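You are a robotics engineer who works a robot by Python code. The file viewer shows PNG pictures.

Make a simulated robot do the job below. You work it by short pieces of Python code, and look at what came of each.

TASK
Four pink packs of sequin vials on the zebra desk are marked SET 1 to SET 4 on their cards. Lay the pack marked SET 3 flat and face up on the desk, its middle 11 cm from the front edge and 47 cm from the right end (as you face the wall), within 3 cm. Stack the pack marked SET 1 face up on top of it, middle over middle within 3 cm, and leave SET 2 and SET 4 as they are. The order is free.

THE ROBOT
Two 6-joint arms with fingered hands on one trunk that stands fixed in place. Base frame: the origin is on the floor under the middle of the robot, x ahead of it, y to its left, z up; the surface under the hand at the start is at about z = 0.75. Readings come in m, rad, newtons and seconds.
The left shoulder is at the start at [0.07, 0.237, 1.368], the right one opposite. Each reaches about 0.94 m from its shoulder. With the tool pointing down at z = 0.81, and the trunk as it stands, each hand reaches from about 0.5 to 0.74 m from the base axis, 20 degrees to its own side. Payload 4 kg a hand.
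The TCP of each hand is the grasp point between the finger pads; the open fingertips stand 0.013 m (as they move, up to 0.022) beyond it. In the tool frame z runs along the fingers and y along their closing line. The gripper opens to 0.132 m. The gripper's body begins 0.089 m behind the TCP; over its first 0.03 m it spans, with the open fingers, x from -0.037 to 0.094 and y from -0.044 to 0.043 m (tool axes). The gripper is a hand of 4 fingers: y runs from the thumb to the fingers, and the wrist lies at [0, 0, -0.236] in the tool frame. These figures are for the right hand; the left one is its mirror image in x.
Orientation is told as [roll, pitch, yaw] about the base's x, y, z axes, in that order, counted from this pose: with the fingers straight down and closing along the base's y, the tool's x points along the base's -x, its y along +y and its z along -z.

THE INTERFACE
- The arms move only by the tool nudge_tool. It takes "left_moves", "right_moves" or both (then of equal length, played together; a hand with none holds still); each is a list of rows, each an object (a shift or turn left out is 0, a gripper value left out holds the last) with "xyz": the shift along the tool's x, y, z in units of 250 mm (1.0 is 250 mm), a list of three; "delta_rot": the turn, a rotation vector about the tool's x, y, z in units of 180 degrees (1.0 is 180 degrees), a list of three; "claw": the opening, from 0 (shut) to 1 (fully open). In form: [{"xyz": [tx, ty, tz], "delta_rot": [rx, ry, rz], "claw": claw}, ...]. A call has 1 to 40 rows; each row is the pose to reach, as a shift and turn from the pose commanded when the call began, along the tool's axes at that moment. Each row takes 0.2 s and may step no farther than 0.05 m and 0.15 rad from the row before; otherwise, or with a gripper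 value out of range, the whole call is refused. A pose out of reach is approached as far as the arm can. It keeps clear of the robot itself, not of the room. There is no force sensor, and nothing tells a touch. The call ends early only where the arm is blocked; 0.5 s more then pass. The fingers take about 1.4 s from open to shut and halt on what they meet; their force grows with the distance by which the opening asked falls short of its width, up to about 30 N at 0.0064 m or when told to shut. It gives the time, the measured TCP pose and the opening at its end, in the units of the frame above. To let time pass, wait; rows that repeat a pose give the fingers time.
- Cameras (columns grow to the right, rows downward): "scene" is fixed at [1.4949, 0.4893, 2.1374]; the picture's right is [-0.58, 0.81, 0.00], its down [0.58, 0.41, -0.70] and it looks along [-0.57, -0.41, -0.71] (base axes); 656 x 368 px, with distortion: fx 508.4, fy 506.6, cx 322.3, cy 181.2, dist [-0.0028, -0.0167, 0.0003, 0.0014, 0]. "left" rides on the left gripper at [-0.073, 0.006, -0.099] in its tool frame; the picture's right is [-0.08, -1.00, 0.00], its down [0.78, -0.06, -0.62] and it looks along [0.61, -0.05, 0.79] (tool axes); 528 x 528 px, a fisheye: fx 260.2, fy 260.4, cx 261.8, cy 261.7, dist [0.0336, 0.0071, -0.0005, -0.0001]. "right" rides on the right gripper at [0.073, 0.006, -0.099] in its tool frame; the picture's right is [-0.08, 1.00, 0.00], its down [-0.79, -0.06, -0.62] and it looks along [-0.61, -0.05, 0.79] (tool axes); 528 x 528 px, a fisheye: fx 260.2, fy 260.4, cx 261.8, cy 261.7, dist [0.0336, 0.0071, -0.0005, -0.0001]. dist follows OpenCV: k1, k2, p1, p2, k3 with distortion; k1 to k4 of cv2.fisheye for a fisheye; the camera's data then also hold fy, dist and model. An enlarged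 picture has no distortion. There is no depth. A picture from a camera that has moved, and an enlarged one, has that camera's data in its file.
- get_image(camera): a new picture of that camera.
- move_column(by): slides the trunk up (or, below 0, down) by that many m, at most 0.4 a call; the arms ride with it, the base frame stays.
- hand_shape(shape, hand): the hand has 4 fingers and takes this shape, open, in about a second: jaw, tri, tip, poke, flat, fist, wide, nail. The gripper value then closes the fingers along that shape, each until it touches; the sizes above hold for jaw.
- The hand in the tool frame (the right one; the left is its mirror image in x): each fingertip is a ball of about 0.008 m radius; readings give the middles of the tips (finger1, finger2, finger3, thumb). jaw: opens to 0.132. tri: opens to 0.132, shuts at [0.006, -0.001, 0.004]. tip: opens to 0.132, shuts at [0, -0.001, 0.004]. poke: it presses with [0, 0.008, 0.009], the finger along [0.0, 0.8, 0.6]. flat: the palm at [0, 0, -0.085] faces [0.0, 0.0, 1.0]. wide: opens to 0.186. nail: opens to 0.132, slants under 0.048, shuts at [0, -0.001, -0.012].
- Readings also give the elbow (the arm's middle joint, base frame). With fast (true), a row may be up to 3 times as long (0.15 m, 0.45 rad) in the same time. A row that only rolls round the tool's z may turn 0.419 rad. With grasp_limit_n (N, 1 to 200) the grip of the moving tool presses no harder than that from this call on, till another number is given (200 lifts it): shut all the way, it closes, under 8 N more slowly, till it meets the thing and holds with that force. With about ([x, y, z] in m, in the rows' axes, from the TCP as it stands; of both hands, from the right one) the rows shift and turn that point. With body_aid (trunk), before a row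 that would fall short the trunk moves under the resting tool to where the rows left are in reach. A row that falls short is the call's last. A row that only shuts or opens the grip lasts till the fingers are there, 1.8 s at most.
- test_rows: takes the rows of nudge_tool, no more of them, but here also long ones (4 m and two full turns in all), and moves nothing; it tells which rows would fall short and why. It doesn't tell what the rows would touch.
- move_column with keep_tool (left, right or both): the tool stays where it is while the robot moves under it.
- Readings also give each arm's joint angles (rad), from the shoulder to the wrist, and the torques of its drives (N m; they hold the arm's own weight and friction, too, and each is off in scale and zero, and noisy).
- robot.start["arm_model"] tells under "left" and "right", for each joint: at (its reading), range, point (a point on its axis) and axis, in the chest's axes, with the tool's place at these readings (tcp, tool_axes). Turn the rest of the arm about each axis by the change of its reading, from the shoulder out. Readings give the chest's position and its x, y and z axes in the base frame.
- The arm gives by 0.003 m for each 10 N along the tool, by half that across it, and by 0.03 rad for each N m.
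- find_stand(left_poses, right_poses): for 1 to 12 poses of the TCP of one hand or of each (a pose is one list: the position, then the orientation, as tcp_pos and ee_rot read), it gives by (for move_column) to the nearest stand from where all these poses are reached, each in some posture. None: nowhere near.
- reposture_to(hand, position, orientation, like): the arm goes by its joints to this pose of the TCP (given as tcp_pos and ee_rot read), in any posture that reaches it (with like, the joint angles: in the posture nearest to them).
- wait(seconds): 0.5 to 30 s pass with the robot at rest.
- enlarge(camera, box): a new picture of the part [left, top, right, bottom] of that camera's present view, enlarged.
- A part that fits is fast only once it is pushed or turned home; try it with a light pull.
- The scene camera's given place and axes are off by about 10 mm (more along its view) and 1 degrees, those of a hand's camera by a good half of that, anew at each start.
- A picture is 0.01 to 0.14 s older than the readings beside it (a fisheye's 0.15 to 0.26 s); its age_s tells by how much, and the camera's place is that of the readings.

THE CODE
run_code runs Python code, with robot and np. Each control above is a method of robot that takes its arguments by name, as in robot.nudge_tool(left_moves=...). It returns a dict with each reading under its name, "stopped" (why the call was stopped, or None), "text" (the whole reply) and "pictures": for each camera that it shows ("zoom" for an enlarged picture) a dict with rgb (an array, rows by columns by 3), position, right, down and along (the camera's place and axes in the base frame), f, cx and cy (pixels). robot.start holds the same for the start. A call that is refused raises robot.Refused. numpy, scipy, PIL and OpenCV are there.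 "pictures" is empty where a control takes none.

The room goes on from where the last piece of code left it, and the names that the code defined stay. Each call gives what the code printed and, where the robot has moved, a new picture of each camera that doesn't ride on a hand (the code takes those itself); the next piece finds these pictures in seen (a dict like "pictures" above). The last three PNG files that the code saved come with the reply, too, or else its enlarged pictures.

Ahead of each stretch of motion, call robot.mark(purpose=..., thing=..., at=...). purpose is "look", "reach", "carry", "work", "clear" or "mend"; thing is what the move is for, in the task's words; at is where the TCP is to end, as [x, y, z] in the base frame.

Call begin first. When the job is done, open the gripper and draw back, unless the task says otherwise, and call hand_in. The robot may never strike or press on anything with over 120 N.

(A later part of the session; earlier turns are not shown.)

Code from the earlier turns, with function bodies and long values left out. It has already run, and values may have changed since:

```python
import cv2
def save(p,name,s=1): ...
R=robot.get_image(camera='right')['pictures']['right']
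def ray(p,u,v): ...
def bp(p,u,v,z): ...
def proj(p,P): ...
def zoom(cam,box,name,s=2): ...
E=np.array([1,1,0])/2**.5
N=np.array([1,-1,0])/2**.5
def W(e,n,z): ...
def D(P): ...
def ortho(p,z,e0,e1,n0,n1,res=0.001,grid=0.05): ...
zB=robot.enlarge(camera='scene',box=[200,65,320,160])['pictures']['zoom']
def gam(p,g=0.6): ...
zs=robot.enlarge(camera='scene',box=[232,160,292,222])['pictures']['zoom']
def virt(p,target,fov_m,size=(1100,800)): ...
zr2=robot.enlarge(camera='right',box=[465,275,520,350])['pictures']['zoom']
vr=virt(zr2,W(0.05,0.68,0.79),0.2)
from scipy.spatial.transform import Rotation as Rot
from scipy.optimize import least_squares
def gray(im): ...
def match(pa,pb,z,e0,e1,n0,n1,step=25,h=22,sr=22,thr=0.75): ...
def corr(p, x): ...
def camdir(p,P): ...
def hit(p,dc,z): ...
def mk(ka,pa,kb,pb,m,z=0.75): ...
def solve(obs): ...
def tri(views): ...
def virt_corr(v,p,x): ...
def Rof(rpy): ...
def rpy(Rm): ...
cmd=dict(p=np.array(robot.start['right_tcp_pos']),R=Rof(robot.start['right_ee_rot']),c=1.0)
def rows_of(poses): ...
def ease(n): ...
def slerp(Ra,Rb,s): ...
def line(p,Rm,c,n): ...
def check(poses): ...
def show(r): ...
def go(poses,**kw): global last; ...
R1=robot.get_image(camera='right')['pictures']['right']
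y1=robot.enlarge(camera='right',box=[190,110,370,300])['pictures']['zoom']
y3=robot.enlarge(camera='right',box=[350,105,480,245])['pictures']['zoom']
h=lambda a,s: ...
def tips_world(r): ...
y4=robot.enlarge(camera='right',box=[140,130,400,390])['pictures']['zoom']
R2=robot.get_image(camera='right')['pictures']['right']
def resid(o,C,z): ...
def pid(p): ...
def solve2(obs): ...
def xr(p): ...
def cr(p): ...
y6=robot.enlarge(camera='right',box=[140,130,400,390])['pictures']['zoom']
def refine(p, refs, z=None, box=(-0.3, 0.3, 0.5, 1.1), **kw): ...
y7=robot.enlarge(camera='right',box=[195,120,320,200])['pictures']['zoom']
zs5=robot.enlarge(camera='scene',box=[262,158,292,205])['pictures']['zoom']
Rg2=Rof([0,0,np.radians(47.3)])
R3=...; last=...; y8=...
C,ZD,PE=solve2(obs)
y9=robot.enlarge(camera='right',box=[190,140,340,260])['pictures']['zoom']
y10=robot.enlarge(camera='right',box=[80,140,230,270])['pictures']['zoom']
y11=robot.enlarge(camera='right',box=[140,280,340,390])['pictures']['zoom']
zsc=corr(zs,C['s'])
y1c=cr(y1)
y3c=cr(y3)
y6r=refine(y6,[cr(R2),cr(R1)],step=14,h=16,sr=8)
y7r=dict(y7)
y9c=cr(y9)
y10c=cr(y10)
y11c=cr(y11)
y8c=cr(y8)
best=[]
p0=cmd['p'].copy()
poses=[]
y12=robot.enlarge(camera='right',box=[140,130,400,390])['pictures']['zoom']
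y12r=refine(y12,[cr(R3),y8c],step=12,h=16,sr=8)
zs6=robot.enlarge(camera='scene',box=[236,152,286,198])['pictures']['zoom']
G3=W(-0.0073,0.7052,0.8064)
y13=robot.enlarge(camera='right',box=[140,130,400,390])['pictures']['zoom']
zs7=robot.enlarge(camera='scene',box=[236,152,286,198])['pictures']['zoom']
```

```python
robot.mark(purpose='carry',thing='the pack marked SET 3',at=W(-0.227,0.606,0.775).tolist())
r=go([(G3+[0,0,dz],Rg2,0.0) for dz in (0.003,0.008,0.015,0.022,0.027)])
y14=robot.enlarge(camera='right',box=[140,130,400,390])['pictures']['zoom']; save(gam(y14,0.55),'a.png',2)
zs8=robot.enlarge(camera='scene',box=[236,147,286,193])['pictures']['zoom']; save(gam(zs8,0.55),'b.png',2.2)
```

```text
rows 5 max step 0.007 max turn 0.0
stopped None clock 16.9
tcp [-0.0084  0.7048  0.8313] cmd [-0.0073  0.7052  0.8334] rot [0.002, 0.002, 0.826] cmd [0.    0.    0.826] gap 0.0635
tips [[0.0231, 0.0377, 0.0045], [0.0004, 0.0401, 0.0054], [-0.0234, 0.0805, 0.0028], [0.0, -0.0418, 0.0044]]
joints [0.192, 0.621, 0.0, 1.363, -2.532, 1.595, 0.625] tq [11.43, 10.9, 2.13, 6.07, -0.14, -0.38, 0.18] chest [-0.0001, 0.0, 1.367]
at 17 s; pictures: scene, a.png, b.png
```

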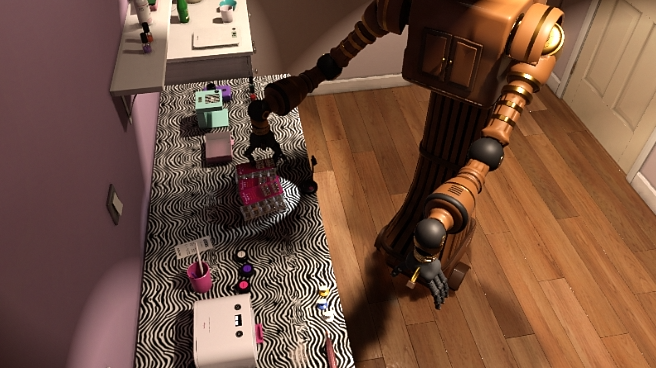

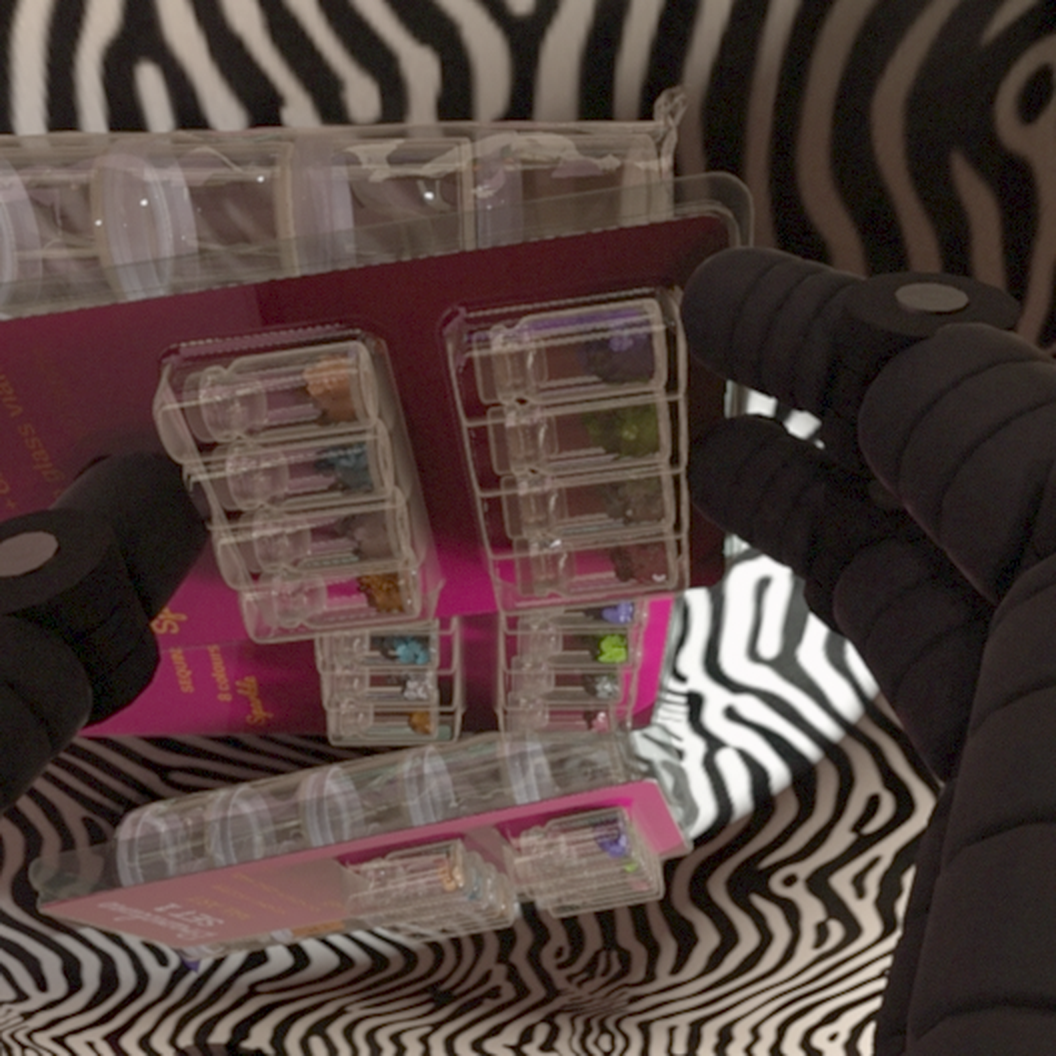

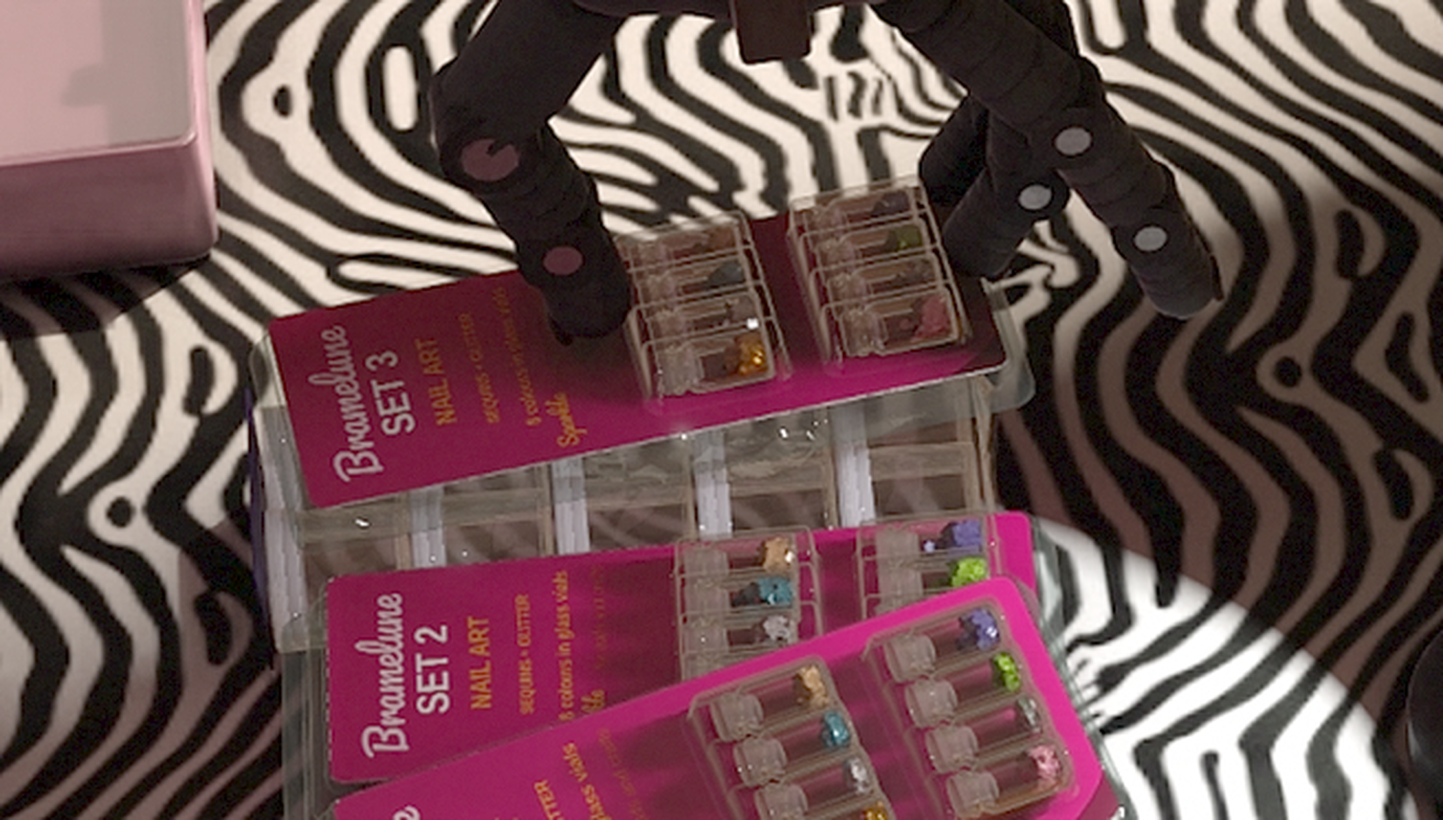

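```python
y15=robot.enlarge(camera='right',box=[140,130,400,390])['pictures']['zoom']
print(np.abs(y15['rgb'].astype(float)-y14['rgb']).mean())
y16=robot.enlarge(camera='right',box=[40,130,400,400])['pictures']['zoom']; save(gam(y16,0.55),'a.png',2.2)
y17=robot.enlarge(camera='right',box=[170,160,360,310])['pictures']['zoom']; save(gam(y17,0.5),'b.png',2.2)
R4=robot.get_image(camera='right')['pictures']['right']
R4r=refine(R4,[cr(R3)],box=(-0.35,0.0,0.5,0.85),step=14,h=16,sr=8)
def like(p,q):
    o=dict(p)
    for k in('position','right','down','along'): o[k]=q[k]
    return o
zs8c=corr(zs8,C['s']); y14r=like(y14,R4r)
X,e=tri([(zs8c,h((1004,367),2.2)),(y14r,h((728,590),2))]); print('lf',D(X).round(4),e)
```

```text
0.9353549701561065
148 matches, cost 44.0 x [ 1.1 -2.1  2.1  0.6  2.   0.1] cam [-0.0765  0.6983  0.9236] shift [-0.3 -1.1 -2.9]
lf [0.0199 0.6627 0.816 ] [0.8, 0.8]
at 17 s; pictures: a.png, b.png
```

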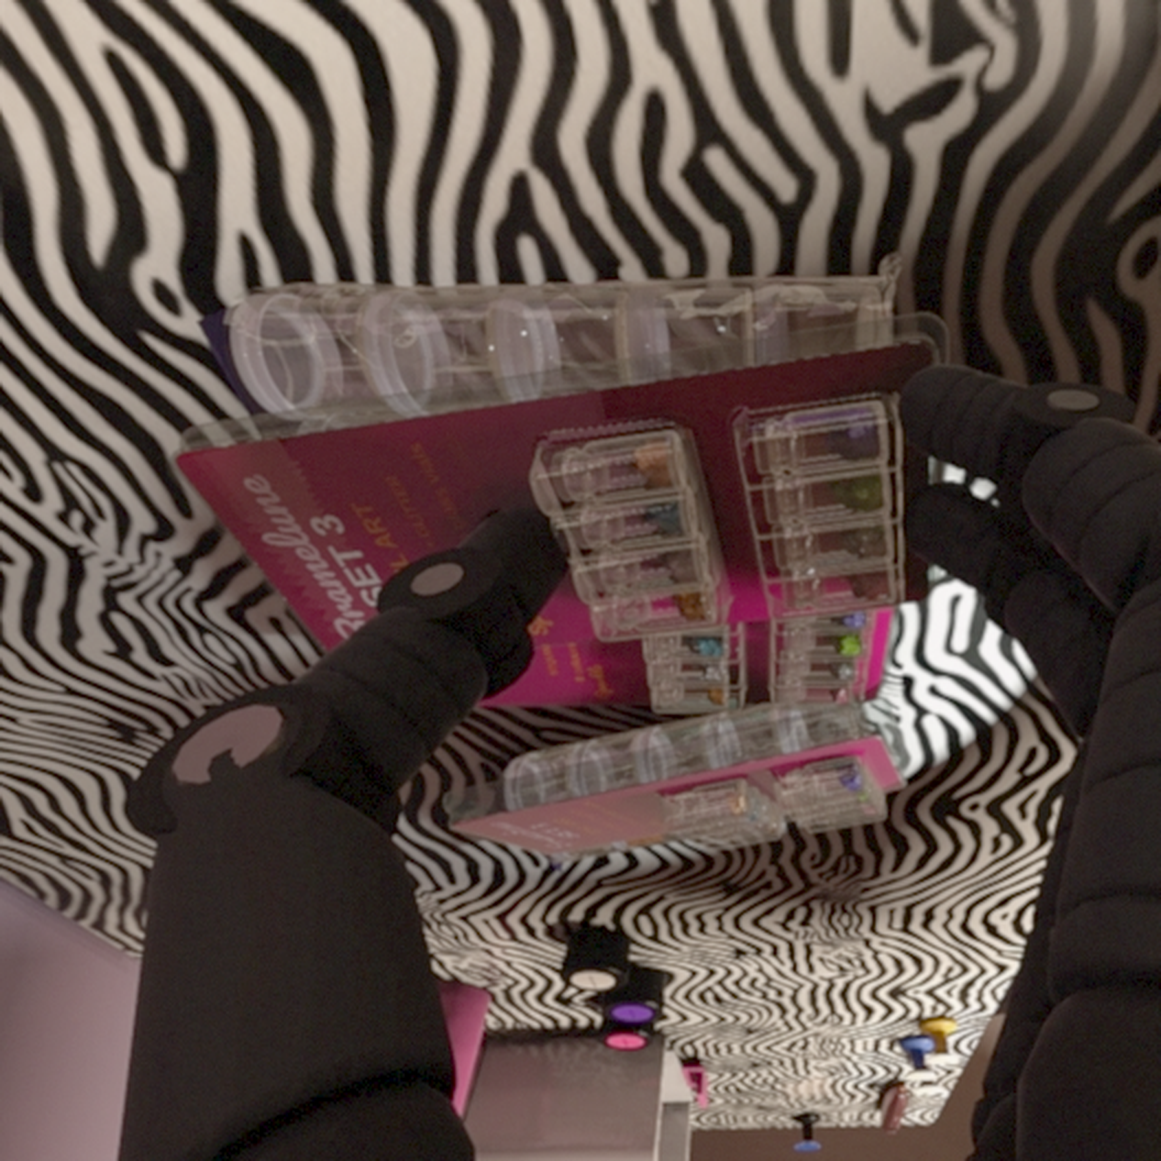

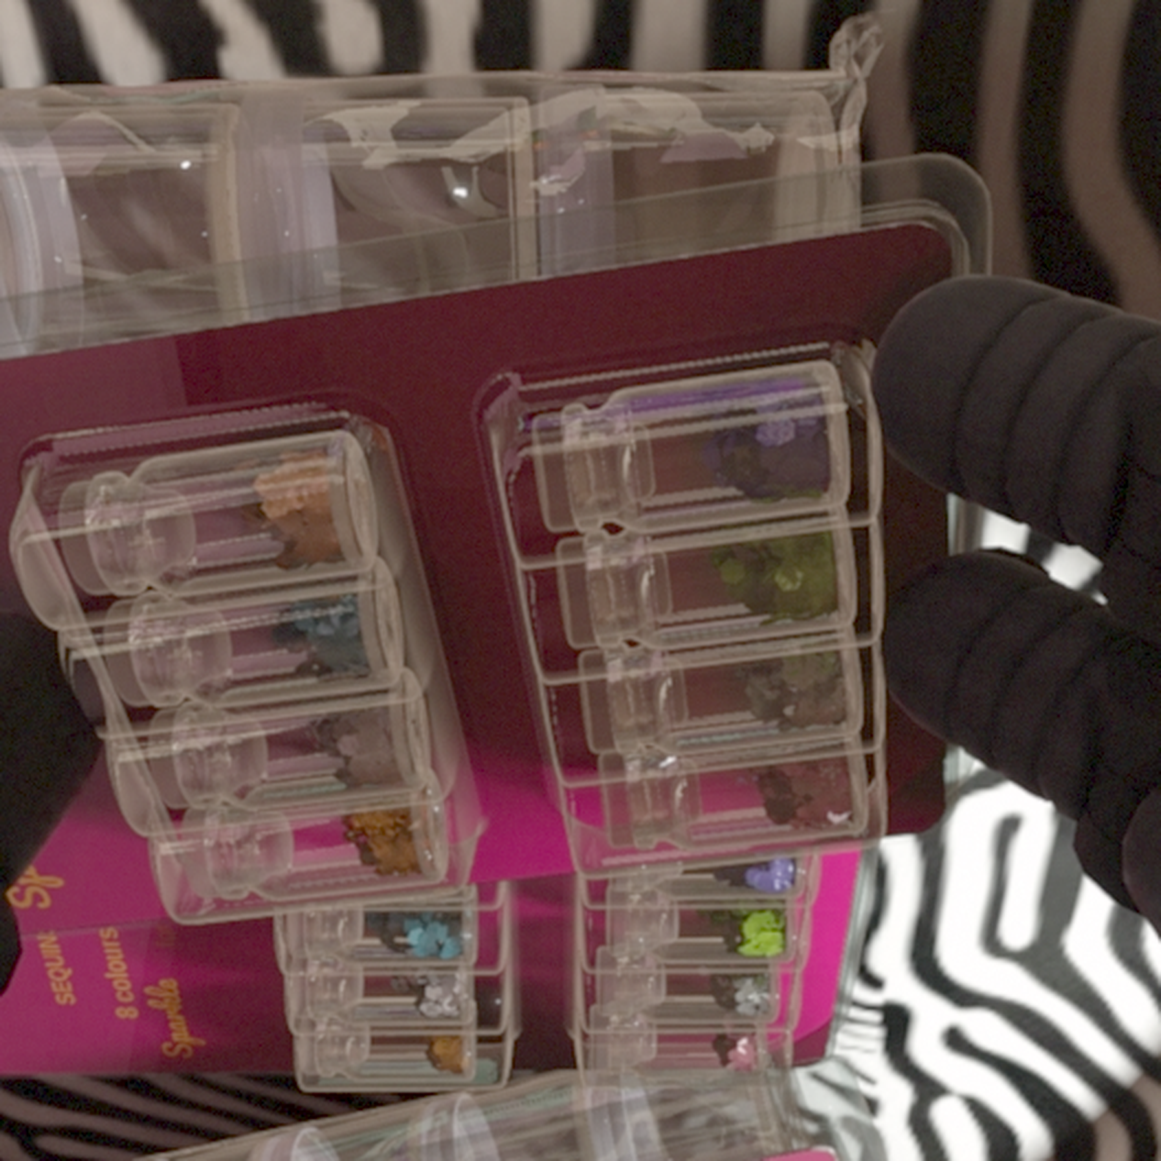

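```python
CW,CL=0.0603,0.1470
corn=dict(rf=(-CW/2,-CL/2),lf=(CW/2,-CL/2),rb=(-CW/2,CL/2),lb=(CW/2,CL/2))  # (toward +e, toward +n)
B0=np.stack([E,N,np.cross(E,N)*-1],1)  # left-handed e,n,z axes as columns
def packpts(x,names):
    Rm=Rot.from_rotvec(x[3:]).as_matrix()
    return np.array([x[:3]+Rm@(corn[n][0]*E+corn[n][1]*N) for n in names])
def fitpack(views,x0):
    def f(x):
        out=[]
        for p,s,pts,w in views:
            names=list(pts); uv=proj(p,packpts(x,names)); ob=np.array([h(pts[n],s) for n in names])
            d=np.linalg.norm(x[:3]-p['position']); out.append(((uv-ob)*d/p['f']*1000*w).ravel())
        return np.concatenate(out)
    s=least_squares(f,x0,x_scale=0.01); x=s.x
    Rm=Rot.from_rotvec(x[3:]).as_matrix()
    print('centre',D(x[:3]).round(4),'long',D(Rm@N).round(3),'across',D(Rm@E).round(3),'res mm',np.abs(s.fun).max().round(2))
    print({n:D(packpts(x,[n])[0]).round(4).tolist() for n in corn})
    return x
y16r=like(y16,R4r)
x3=fitpack([(y16r,2.2,dict(rb=(172,456),rf=(935,342)),1),(y14r,2,dict(lf=(728,590),rf=(730,213)),1),(zs8c,2.2,dict(lf=(1004,367),rb=(266,320),lb=(312,509)),0.5)],np.r_[W(-0.005,0.74,0.815),0,0,0])
x3b=fitpack([(zs8c,2.2,dict(lf=(1004,367),rb=(266,320),lb=(312,509)),1),(y14r,2,dict(lf=(728,590),rf=(730,213)),0.2)],x3)
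save(ortho(corr(zB,C['s']),ZD,-0.76,-0.1,0.49,0.85,0.0005,0.05),'a.png')
save(ortho(cr(R),ZD,-0.8,-0.1,0.49,1.0,0.0006,0.05),'b.png')
```

```text
centre [-0.0019  0.7386  0.8147] long [ 0.113  0.994 -0.01 ] across [ 0.993 -0.112  0.023] res mm 0.65
{'rf': [-0.0401, 0.669, 0.8147], 'lf': [0.0198, 0.6622, 0.8161], 'rb': [-0.0236, 0.815, 0.8132], 'lb': [0.0363, 0.8083, 0.8146]}
centre [-0.0021  0.7397  0.8145] long [ 0.109  0.994 -0.009] across [ 0.994 -0.109  0.014] res mm 0.32
{'rf': [-0.0401, 0.6699, 0.8147], 'lf': [0.0199, 0.6634, 0.8156], 'rb': [-0.0241, 0.8161, 0.8133], 'lb': [0.0358, 0.8095, 0.8142]}
at 17 s; pictures: a.png, b.png
```

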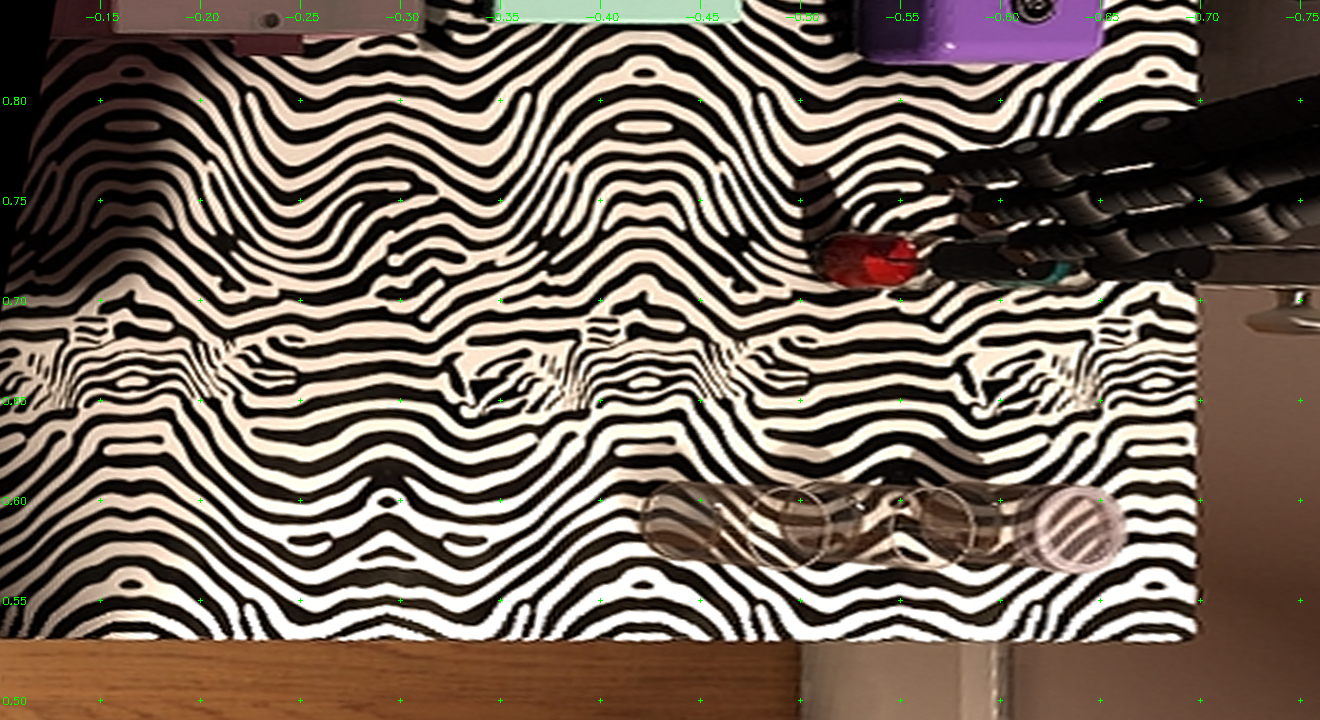

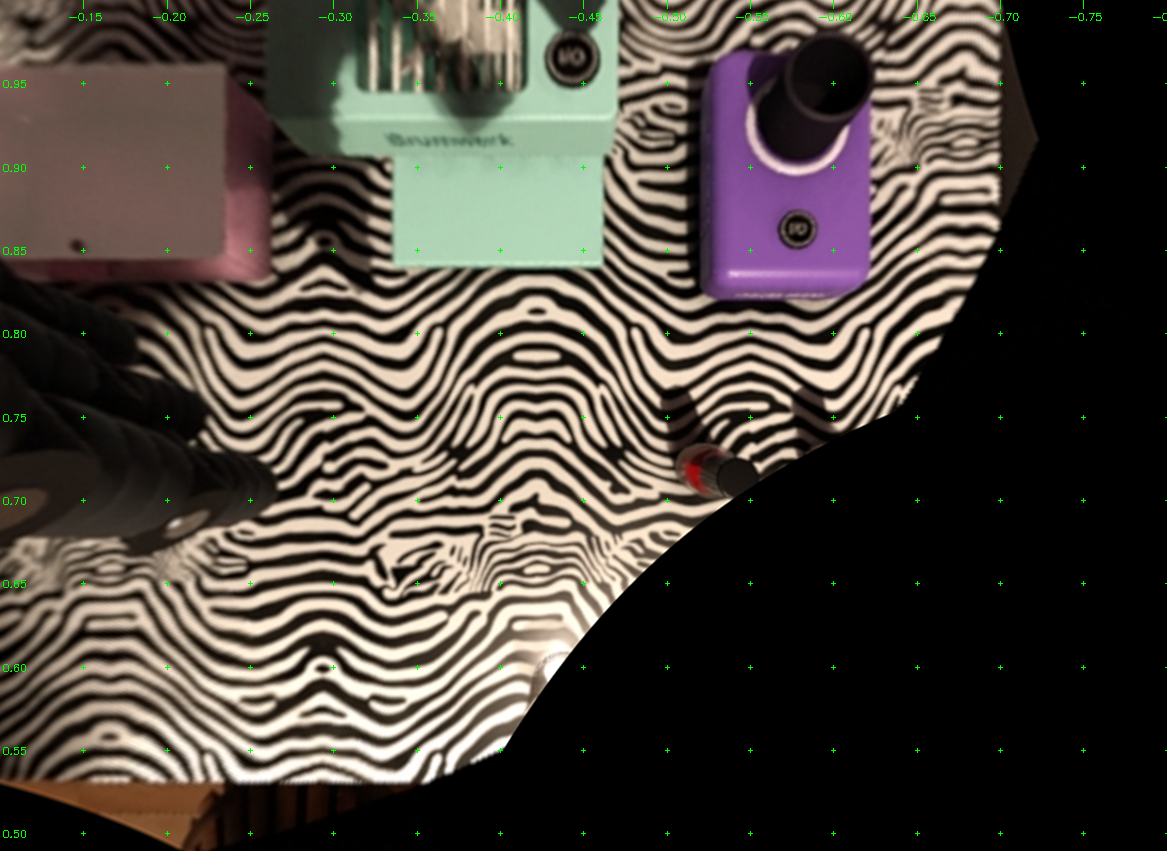

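```python
Rp=Rof([0,0,np.radians(40.9)])
T3=W(-0.2302,0.6061,0.7747)
p0=cmd['p'].copy(); Ra=cmd['R'].copy(); poses=[]
n=14
for i in range(1,n+1):
    th=min(1,i/12); s=0.5-0.5*np.cos(np.pi*th)
    tv=np.clip((i-3.5)/(n-3.5),0,1); v=0.5-0.5*np.cos(np.pi*tv)
    poses.append((np.r_[(p0+(T3-p0)*s)[:2],p0[2]+(T3[2]-p0[2])*v],slerp(Ra,Rp,s),0.0))
print(np.array([D(q[0]) for q in poses]).round(3))
robot.mark(purpose='carry',thing='the pack marked SET 3',at=T3.tolist())
r=go(poses)
y18=robot.enlarge(camera='right',box=[40,130,400,400])['pictures']['zoom']; save(gam(y18,0.7),'a.png',2.2)
zs9=robot.enlarge(camera='scene',box=[240,115,310,165])['pictures']['zoom']; save(gam(zs9,0.7),'b.png',2.2)
```

```text
[[-0.011  0.704  0.833]
 [-0.022  0.699  0.833]
 [-0.04   0.691  0.833]
 [-0.063  0.68   0.833]
 [-0.09   0.668  0.83 ]
 [-0.119  0.656  0.826]
 [-0.148  0.643  0.819]
 [-0.174  0.631  0.811]
 [-0.198  0.621  0.802]
 [-0.215  0.613  0.793]
 [-0.226  0.608  0.786]
 [-0.23   0.606  0.78 ]
 [-0.23   0.606  0.776]
 [-0.23   0.606  0.775]]
rows 14 max step 0.0323 max turn 0.014
stopped None clock 20.2
tcp [-0.2296  0.6051  0.7754] cmd [-0.2302  0.6061  0.7747] rot [-0.003, -0.002, 0.714] cmd [0.    0.    0.714] gap 0.0634
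tips [[0.0231, 0.0377, 0.0045], [0.0004, 0.0401, 0.0054], [-0.0234, 0.0805, 0.0028], [0.0, -0.0418, 0.0044]]
joints [-0.668, 1.15, 0.0, 1.578, -1.998, 0.902, 0.866] tq [0.35, 12.88, 1.85, 1.62, 0.07, -0.52, 0.2] chest [-0.0005, 0.0004, 1.3671]
at 20 s; pictures: scene, a.png, b.png
```

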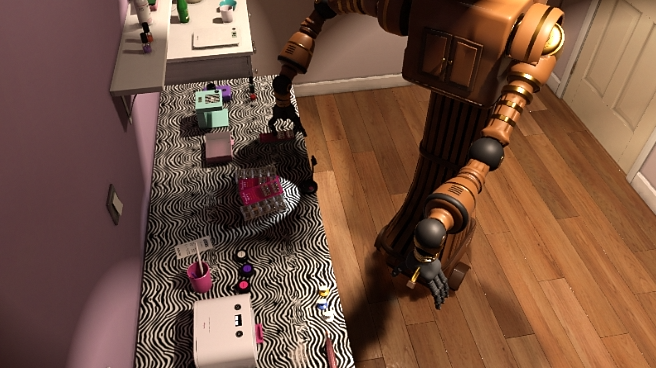

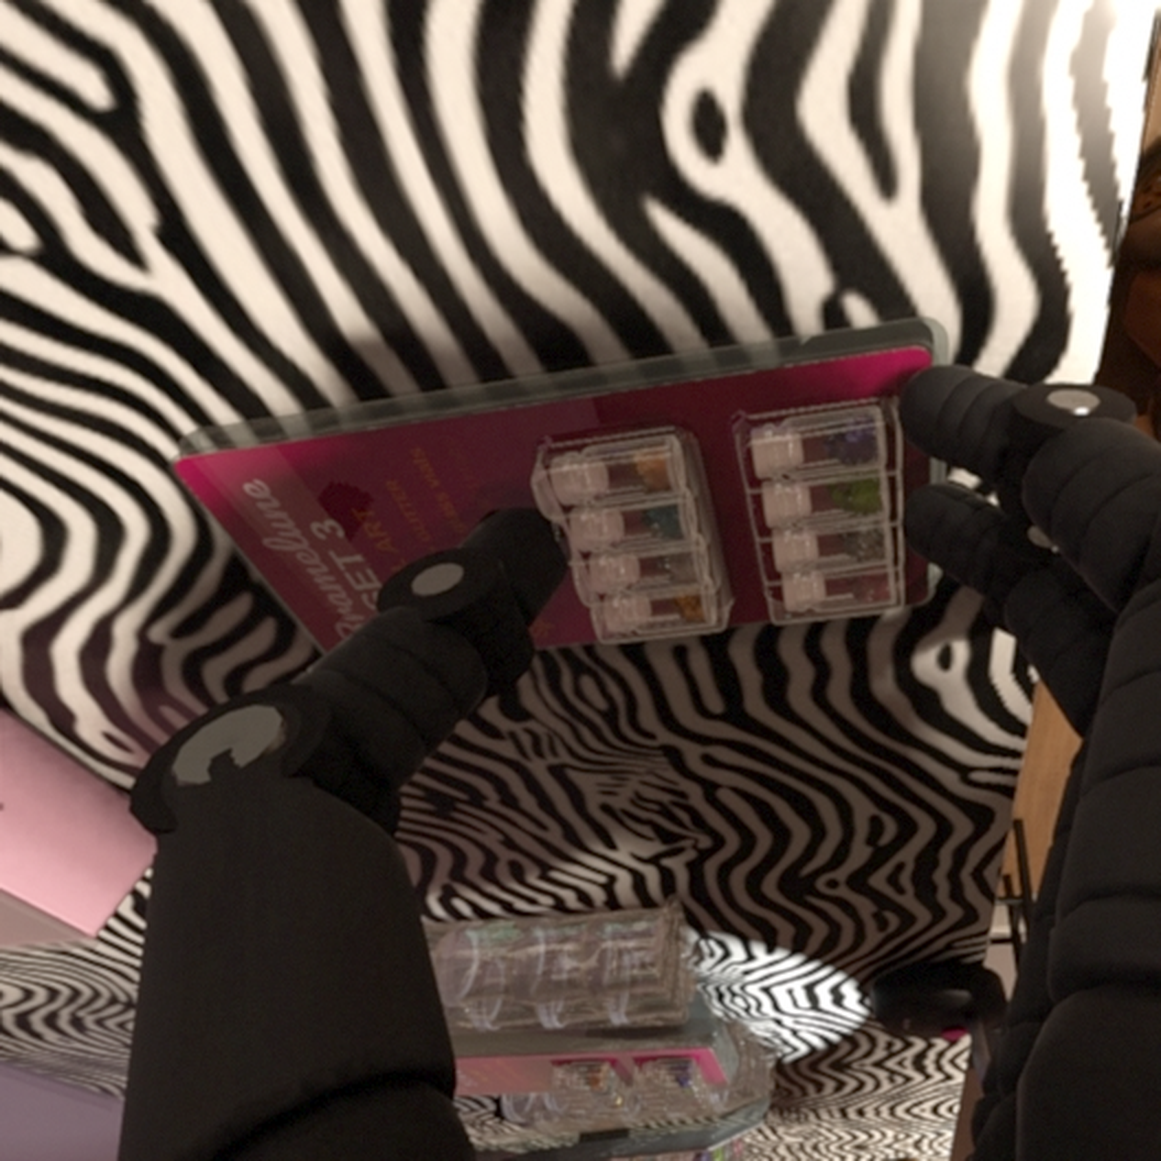

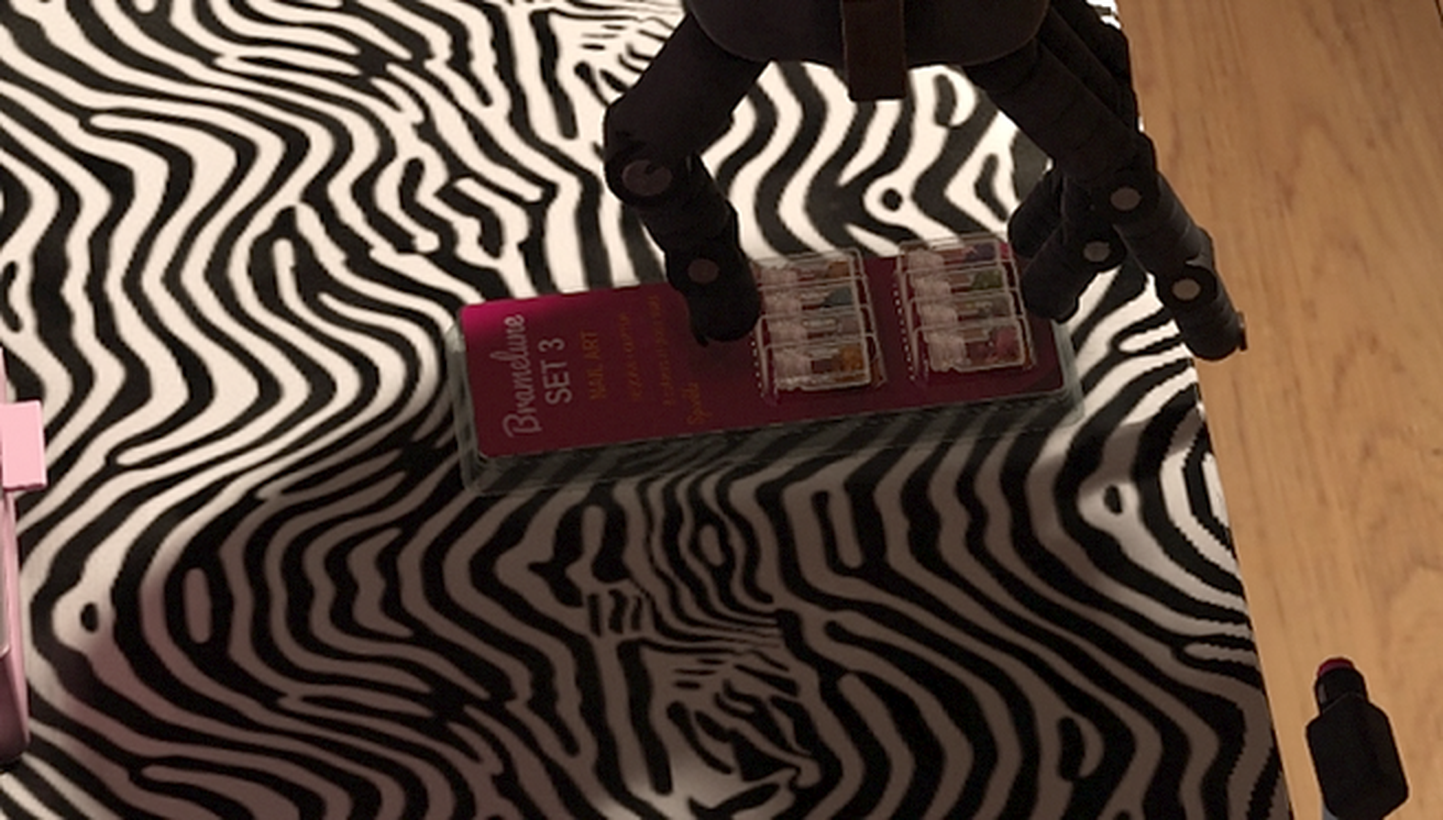

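```python
zs9c=corr(zs9,C['s']); y18c=corr(y18,C['r'])
x3=fitpack([(y18c,2.2,dict(rb=(171,460),rf=(932,346),lf=(930,604)),1),(zs9c,2.2,dict(lf=(1066,387),rb=(459,307),lb=(479,461)),0.5)],np.r_[W(-0.228,0.64,0.761),0,0,0])
R3c=cr(R3)
for nm,a,b in (('head top knob',(1335,665),(910,697)),('head body',(1357,760),(875,722))):
    X,e=tri([(zs9c,h(a,2.2)),(R3c,h(b,1.8))]); print(nm,D(X).round(3),e)
X,e=tri([(corr(zs5,C['s']),h((1370,132),2.2)),(R3c,h((850,742),1.8))]); print('head low',D(X).round(3),e)
x1=fitpack([(zsc,2.4,dict(rf=(1012,275),lf=(1098,472),rb=(457,461),lb=(538,665)),0.6),(y3c,2,dict(rf=(246,483),lf=(642,305)),1),(y11c,2.4,dict(rf=(1073,511),lf=(1121,632),rb=(127,713),lb=(333,788)),1)],np.r_[W(0.124,0.73,0.8),0,0,0])
def frame(x):
    Rm=Rot.from_rotvec(x[3:]).as_matrix(); return x[:3],Rm@E,Rm@N,Rm[:,2]
def graspof(x,off,across=0.0056,long=-0.0338):
    c,a,u,nn=frame(x); return c+a*across+u*long+nn*off, np.stack([-a,-u,-nn],1)
Pp,Rg1=graspof(x1,0.052); Pg,_=graspof(x1,0.015)
print(np.linalg.det(Rg1),D(Pp),D(Pg),np.degrees(rpy(Rg1)))
from scipy.interpolate import CubicSpline
def spline(pts,n):
    pts=np.array(pts); t=np.r_[0,np.cumsum(np.linalg.norm(np.diff(pts,axis=0),axis=1)**0.8)]; t/=t[-1]
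    cs=CubicSpline(t,pts,bc_type='natural'); dense=cs(np.linspace(0,1,600)); Lc=np.r_[0,np.cumsum(np.linalg.norm(np.diff(dense,axis=0),axis=1))]
    s=ease(n); return np.stack([np.interp(s*Lc[-1],Lc,dense[:,k]) for k in range(3)],1),s
p0=cmd['p'].copy()
pts,s=spline([p0,p0+[0,0,0.022],W(-0.205,0.625,0.832),W(-0.10,0.68,0.872),W(0.03,0.70,0.880),W(0.105,0.697,0.868),Pp],18)
poses=[(p0,cmd['R'],0.58)]+[(p,slerp(cmd['R'],Rg1,float(np.clip((k-0.08)/0.87,0,1))),0.61) for p,k in zip(pts,s)]
check(poses); print(np.array([D(q[0]) for q in poses]).round(3))
print(robot.test_rows(right_moves=rows_of(poses+[(Pg,Rg1,0.61)]))['text'])
```

```text
centre [-0.2283  0.6397  0.7602] long [ 0.007  1.    -0.011] across [ 1.    -0.007 -0.015] res mm 0.71
{'rf': [-0.2589, 0.5664, 0.7614], 'lf': [-0.1986, 0.566, 0.7606], 'rb': [-0.2579, 0.7134, 0.7597], 'lb': [-0.1976, 0.713, 0.7589]}
head top knob [0.068 0.535 0.898] [1.4, 1.4]
head body [0.095 0.534 0.896] [0.4, 0.4]
head low [0.116 0.535 0.896] [0.6, 0.6]
centre [0.1235 0.7318 0.8021] long [0.274 0.962 0.006] across [ 0.916 -0.259 -0.305] res mm 1.05
{'rf': [0.0757, 0.6689, 0.8109], 'lf': [0.131, 0.6533, 0.7925], 'rb': [0.116, 0.8103, 0.8117], 'lb': [0.1713, 0.7947, 0.7934]}
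0.9999999999999996 [0.13453164 0.69320928 0.84973596] [0.12374015 0.69650374 0.81449834] [-0.35561165 17.75173727 60.81032788]
rows 19 max step 0.0383 max turn 0.046
[[-0.23   0.606  0.775]
 [-0.231  0.606  0.778]
 [-0.231  0.605  0.788]
 [-0.228  0.608  0.804]
 [-0.217  0.616  0.821]
 [-0.199  0.629  0.836]
 [-0.175  0.644  0.85 ]
 [-0.147  0.66   0.861]
 [-0.114  0.675  0.869]
 [-0.078  0.687  0.875]
 [-0.04   0.694  0.879]
 [-0.003  0.699  0.88 ]
 [ 0.031  0.7    0.88 ]
 [ 0.063  0.7    0.878]
 [ 0.089  0.698  0.873]
 [ 0.11   0.696  0.866]
 [ 0.124  0.695  0.857]
 [ 0.132  0.694  0.852]
 [ 0.135  0.693  0.85 ]]
right hand would fall short: row 13, 14, 15, 16, 17, 18, 19, 20 (row 13: joint 4 at its end (1 is at the shoulder); short by 0.018 m and 0.035 rad; another posture of the arm reaches the last pose; with body_aid the robot looks for a place from which the rows are in reach)
right fingertips at the last pose, as now bent (base frame): [[0.535, -0.406, 0.816], [0.544, -0.386, 0.809], [0.52, -0.347, 0.804], [0.616, -0.426, 0.811]]
at 20 s; pictures: scene
```

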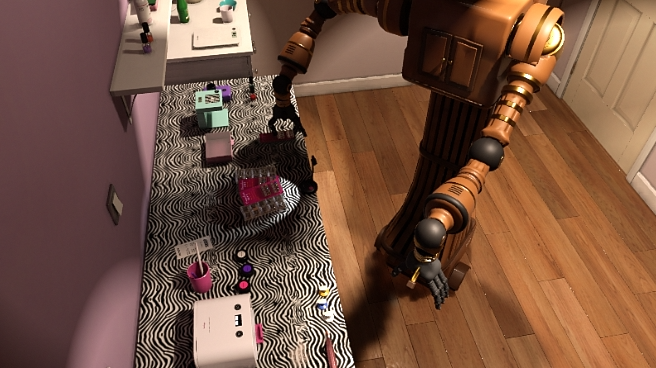

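```python
AM=robot.start['arm_model']['right']
def fk(q,dz=0):
    Rm=np.eye(3); t=np.zeros(3); pts=[]
    for i in range(7):
        ax=np.array(AM['axis'][i]); pt=np.array(AM['point'][i])
        pts.append(Rm@pt+t)
        if np.linalg.norm(ax)<0.5: continue
        Ri=Rot.from_rotvec(ax/np.linalg.norm(ax)*(q[i]-AM['at'][i])).as_matrix()
        t=t+Rm@(pt-Ri@pt); Rm=Rm@Ri
    off=np.array([0,0,1.367+dz])
    return Rm@np.array(AM['tcp'])+t+off, Rm@np.array(AM['tool_axes']).T, np.array(pts)+off
def ik(p,Rm,q0,dz=0):
    idx=[0,1,3,4,5,6]
    def f(v):
        q=np.zeros(7); q[idx]=v; a,b,_=fk(q,dz); return np.r_[(a-p)*5,Rot.from_matrix(b.T@Rm).as_rotvec()]
    s=least_squares(f,np.array(q0)[idx]); q=np.zeros(7); q[idx]=s.x; return q,s.cost
qn=last['right_joint angles']; a,b,_=fk(qn); print(a,last['right_tcp_pos'],rpy(b))
q3=[0.197,0.586,0,1.295,-2.571,1.531,0.593]
for dz in (0.09,0.05,0,-0.1,-0.2,-0.3,-0.4):
    print(dz,*[np.round(ik(p,Rm,q3,dz)[0],2) for p,Rm in ((Pg,Rg1),(W(-0.229,0.595,0.80),Rp))])
print(robot.find_stand(right_poses=[np.r_[Pg,rpy(Rg1)].tolist()])['text'])
```

```text
[ 0.26557593 -0.59031135  0.7757121 ] [0.2655, -0.5902, 0.7754] [-0.00350496 -0.00239421  0.71390996]
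0.09 [ 0.67  0.16  0.    0.5  -3.31  1.3   0.46] [-0.48  0.88  0.    1.39 -2.18  0.98  0.69]
0.05 [ 0.58  0.17  0.    0.79 -3.29  1.49  0.43] [-0.6   1.03  0.    1.53 -2.09  0.95  0.81]
0 [ 0.53  0.19  0.    1.   -3.27  1.66  0.4 ] [-1.24  1.78  0.    1.68 -1.68  0.32  1.19]
-0.1 [ 0.54  0.22  0.    1.28 -3.25  1.94  0.35] [-0.79  1.57  0.    1.71 -1.68  0.99  1.04]
-0.2 [ 0.63  0.24  0.    1.43 -3.26  2.18  0.29] [-0.49  1.57  0.    1.73 -1.62  1.45  1.03]
-0.3 [ 0.77  0.26  0.    1.5  -3.31  2.38  0.21] [-0.18  1.57  0.    1.74 -1.56  1.83  1.03]
-0.4 [ 0.97  0.25  0.    1.48 -3.41  2.53  0.07] [ 0.17  1.57  0.    1.74 -1.5   2.15  1.04]
by: -0.1
at 20 s; pictures: scene
```

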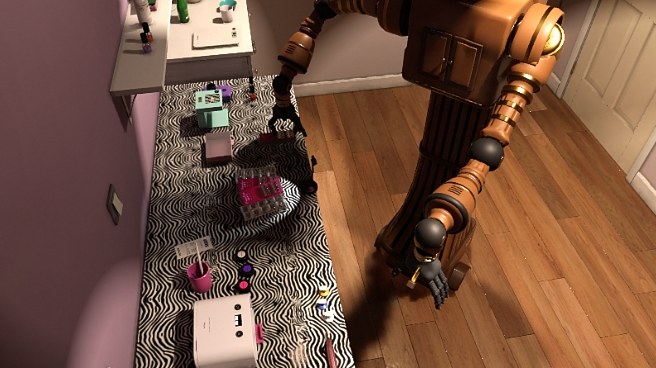

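```python
c1,a1,u1,n1=frame(x1)
yaw1=np.arctan2(u1[1],u1[0])+np.pi/2; print(np.degrees(yaw1))
def tilted(Rm,u,deg): return Rot.from_rotvec(u*np.radians(deg)).as_matrix()@Rm
Rv=Rof([0,0,yaw1])
print('check tilt sign',np.degrees(rpy(tilted(Rv,u1,-17.7))))
for dz in (0,0.03,0.05,0.07,0.09):
    print(dz,'SET1 grasp/above',[ik(Pg+[0,0,k],tilted(Rv,u1,d),q3,dz)[0][4].round(2) for d in (-3,0,3,6) for k in (0,0.05)])
    for d in (0,9,17):
        out=[ik(W(-0.229,0.596,z),tilted(Rp,N,d),[-0.4,0.9,0,1.4,-2.1,1,0.7],dz) for z in (0.80,0.83)]
        print('   stack tilt',d,[(q.round(2).tolist(),round(c,5)) for q,c in out])
```

```text
60.91875270344719
check tilt sign [-0.01682884 17.69968055 60.81066703]
0 SET1 grasp/above [np.float64(-2.92), np.float64(-2.89), np.float64(-2.85), np.float64(-2.82), np.float64(-2.78), np.float64(-2.74), np.float64(-2.7), np.float64(-2.67)]
   stack tilt 0 [([-0.85, 1.36, 0.0, 1.67, -1.89, 0.74, 1.01], np.float64(0.0)), ([-0.98, 1.57, 0.0, 1.7, -1.75, 0.64, 1.08], np.float64(0.00288))]
   stack tilt 9 [([-1.11, 1.57, 0.0, 1.62, -1.38, 0.36, 0.7], np.float64(5e-05)), ([-1.04, 1.57, 0.0, 1.6, -1.34, 0.49, 0.66], np.float64(0.0081))]
   stack tilt 17 [([-1.18, 1.57, 0.0, 1.55, -0.66, 0.3, -0.02], np.float64(9e-05)), ([-1.12, 1.57, 0.0, 1.5, -0.68, 0.43, 0.01], np.float64(0.00916))]
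0.03 SET1 grasp/above [np.float64(-2.94), np.float64(-2.91), np.float64(-2.87), np.float64(-2.84), np.float64(-2.79), np.float64(-2.76), np.float64(-2.72), np.float64(-2.69)]
   stack tilt 0 [([-0.67, 1.13, 0.0, 1.59, -2.03, 0.91, 0.88], np.float64(0.0)), ([-0.85, 1.36, 0.0, 1.67, -1.89, 0.74, 1.01], np.float64(0.0))]
   stack tilt 9 [([-0.78, 1.2, 0.0, 1.54, -1.73, 0.69, 0.68], np.float64(0.0)), ([-1.11, 1.57, 0.0, 1.62, -1.38, 0.36, 0.7], np.float64(5e-05))]
   stack tilt 17 [([-0.82, 1.21, 0.0, 1.47, -1.39, 0.58, 0.37], np.float64(0.0)), ([-1.18, 1.57, 0.0, 1.55, -0.66, 0.3, -0.02], np.float64(9e-05))]
0.05 SET1 grasp/above [np.float64(-2.95), np.float64(-2.92), np.float64(-2.88), np.float64(-2.85), np.float64(-2.81), np.float64(-2.78), np.float64(-2.73), np.float64(-2.7)]
   stack tilt 0 [([-0.6, 1.03, 0.0, 1.53, -2.09, 0.95, 0.81], np.float64(0.0)), ([-0.72, 1.19, 0.0, 1.62, -1.99, 0.87, 0.91], np.float64(0.0))]
   stack tilt 9 [([-0.68, 1.09, 0.0, 1.48, -1.81, 0.76, 0.62], np.float64(0.0)), ([-0.84, 1.27, 0.0, 1.57, -1.68, 0.63, 0.71], np.float64(0.0))]
   stack tilt 17 [([-0.72, 1.1, 0.0, 1.41, -1.5, 0.66, 0.35], np.float64(0.0)), ([-0.89, 1.29, 0.0, 1.5, -1.3, 0.52, 0.35], np.float64(0.0))]
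0.07 SET1 grasp/above [np.float64(-2.96), np.float64(-2.93), np.float64(-2.89), np.float64(-2.86), np.float64(-2.82), np.float64(-2.79), np.float64(-2.74), np.float64(-2.72)]
   stack tilt 0 [([-0.53, 0.95, 0.0, 1.46, -2.14, 0.98, 0.75], np.float64(0.0)), ([-0.63, 1.08, 0.0, 1.56, -2.06, 0.93, 0.84], np.float64(0.0))]
   stack tilt 9 [([-0.6, 1.0, 0.0, 1.41, -1.86, 0.81, 0.57], np.float64(0.0)), ([-0.72, 1.14, 0.0, 1.51, -1.77, 0.73, 0.65], np.float64(0.0))]
   stack tilt 17 [([-0.63, 1.01, 0.0, 1.34, -1.57, 0.72, 0.31], np.float64(0.0)), ([-0.77, 1.15, 0.0, 1.44, -1.45, 0.63, 0.36], np.float64(0.0))]
0.09 SET1 grasp/above [np.float64(-2.97), np.float64(-2.94), np.float64(-2.9), np.float64(-2.87), np.float64(-2.83), np.float64(-2.8), np.float64(-2.75), np.float64(-2.73)]
   stack tilt 0 [([-0.48, 0.88, 0.0, 1.39, -2.18, 0.99, 0.69], np.float64(0.0)), ([-0.56, 0.99, 0.0, 1.5, -2.11, 0.97, 0.78], np.float64(0.0))]
   stack tilt 9 [([-0.53, 0.92, 0.0, 1.34, -1.9, 0.84, 0.51], np.float64(0.0)), ([-0.64, 1.04, 0.0, 1.45, -1.84, 0.79, 0.6], np.float64(0.0))]
   stack tilt 17 [([-0.56, 0.94, 0.0, 1.26, -1.62, 0.76, 0.26], np.float64(0.0)), ([-0.67, 1.05, 0.0, 1.37, -1.54, 0.7, 0.33], np.float64(0.0))]
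at 20 s; pictures: none, as the robot has not moved
```

```python
robot.mark(purpose='clear',thing='the pack marked SET 3',at=(cmd['p']+[0,0,0.041]).tolist())
p=cmd['p']+[0,0,0.0008]
r=go([(p,Rp,0.53),(p,Rp,0.57)])
r=robot.move_column(by=0.04); cmd['p']=cmd['p']+[0,0,0.04]; last=r; show(r)
y19=robot.enlarge(camera='right',box=[60,110,400,400])['pictures']['zoom']; save(gam(y19,0.7),'a.png',2.2)
zs10=robot.enlarge(camera='scene',box=[240,115,310,165])['pictures']['zoom']; save(gam(zs10,0.7),'b.png',2.2)
```

```text
rows 2 max step 0.0008 max turn 0.0
stopped None clock 21.4
tcp [-0.2297  0.6043  0.7751] cmd [-0.2302  0.6061  0.7755] rot [0.001, -0.002, 0.716] cmd [0.    0.    0.714] gap 0.075
tips [[0.0233, 0.0436, 0.0043], [-0.0002, 0.0449, 0.0049], [-0.0234, 0.0805, 0.0028], [-0.0001, -0.0491, 0.0038]]
joints [-0.672, 1.152, 0.0, 1.576, -1.991, 0.901, 0.859] tq [1.5, 12.66, 2.04, 1.12, -0.09, -0.43, 0.18] chest [-0.0001, -0.0001, 1.367]
stopped None clock 22.5
tcp [-0.2305  0.6053  0.8143] cmd [-0.2302  0.6061  0.8155] rot [0.001, -0.002, 0.716] cmd [0.    0.    0.714] gap 0.0762
tips [[0.0228, 0.0448, 0.0047], [-0.0002, 0.0449, 0.0049], [-0.0236, 0.1021, -0.0108], [-0.0001, -0.0485, 0.0043]]
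joints [-0.67, 1.15, 0.0, 1.576, -1.993, 0.902, 0.859] tq [0.63, 13.02, 2.1, 1.63, -0.02, -0.51, 0.23] chest [0.0003, -0.0004, 1.4074]
at 23 s; pictures: scene, a.png, b.png
```

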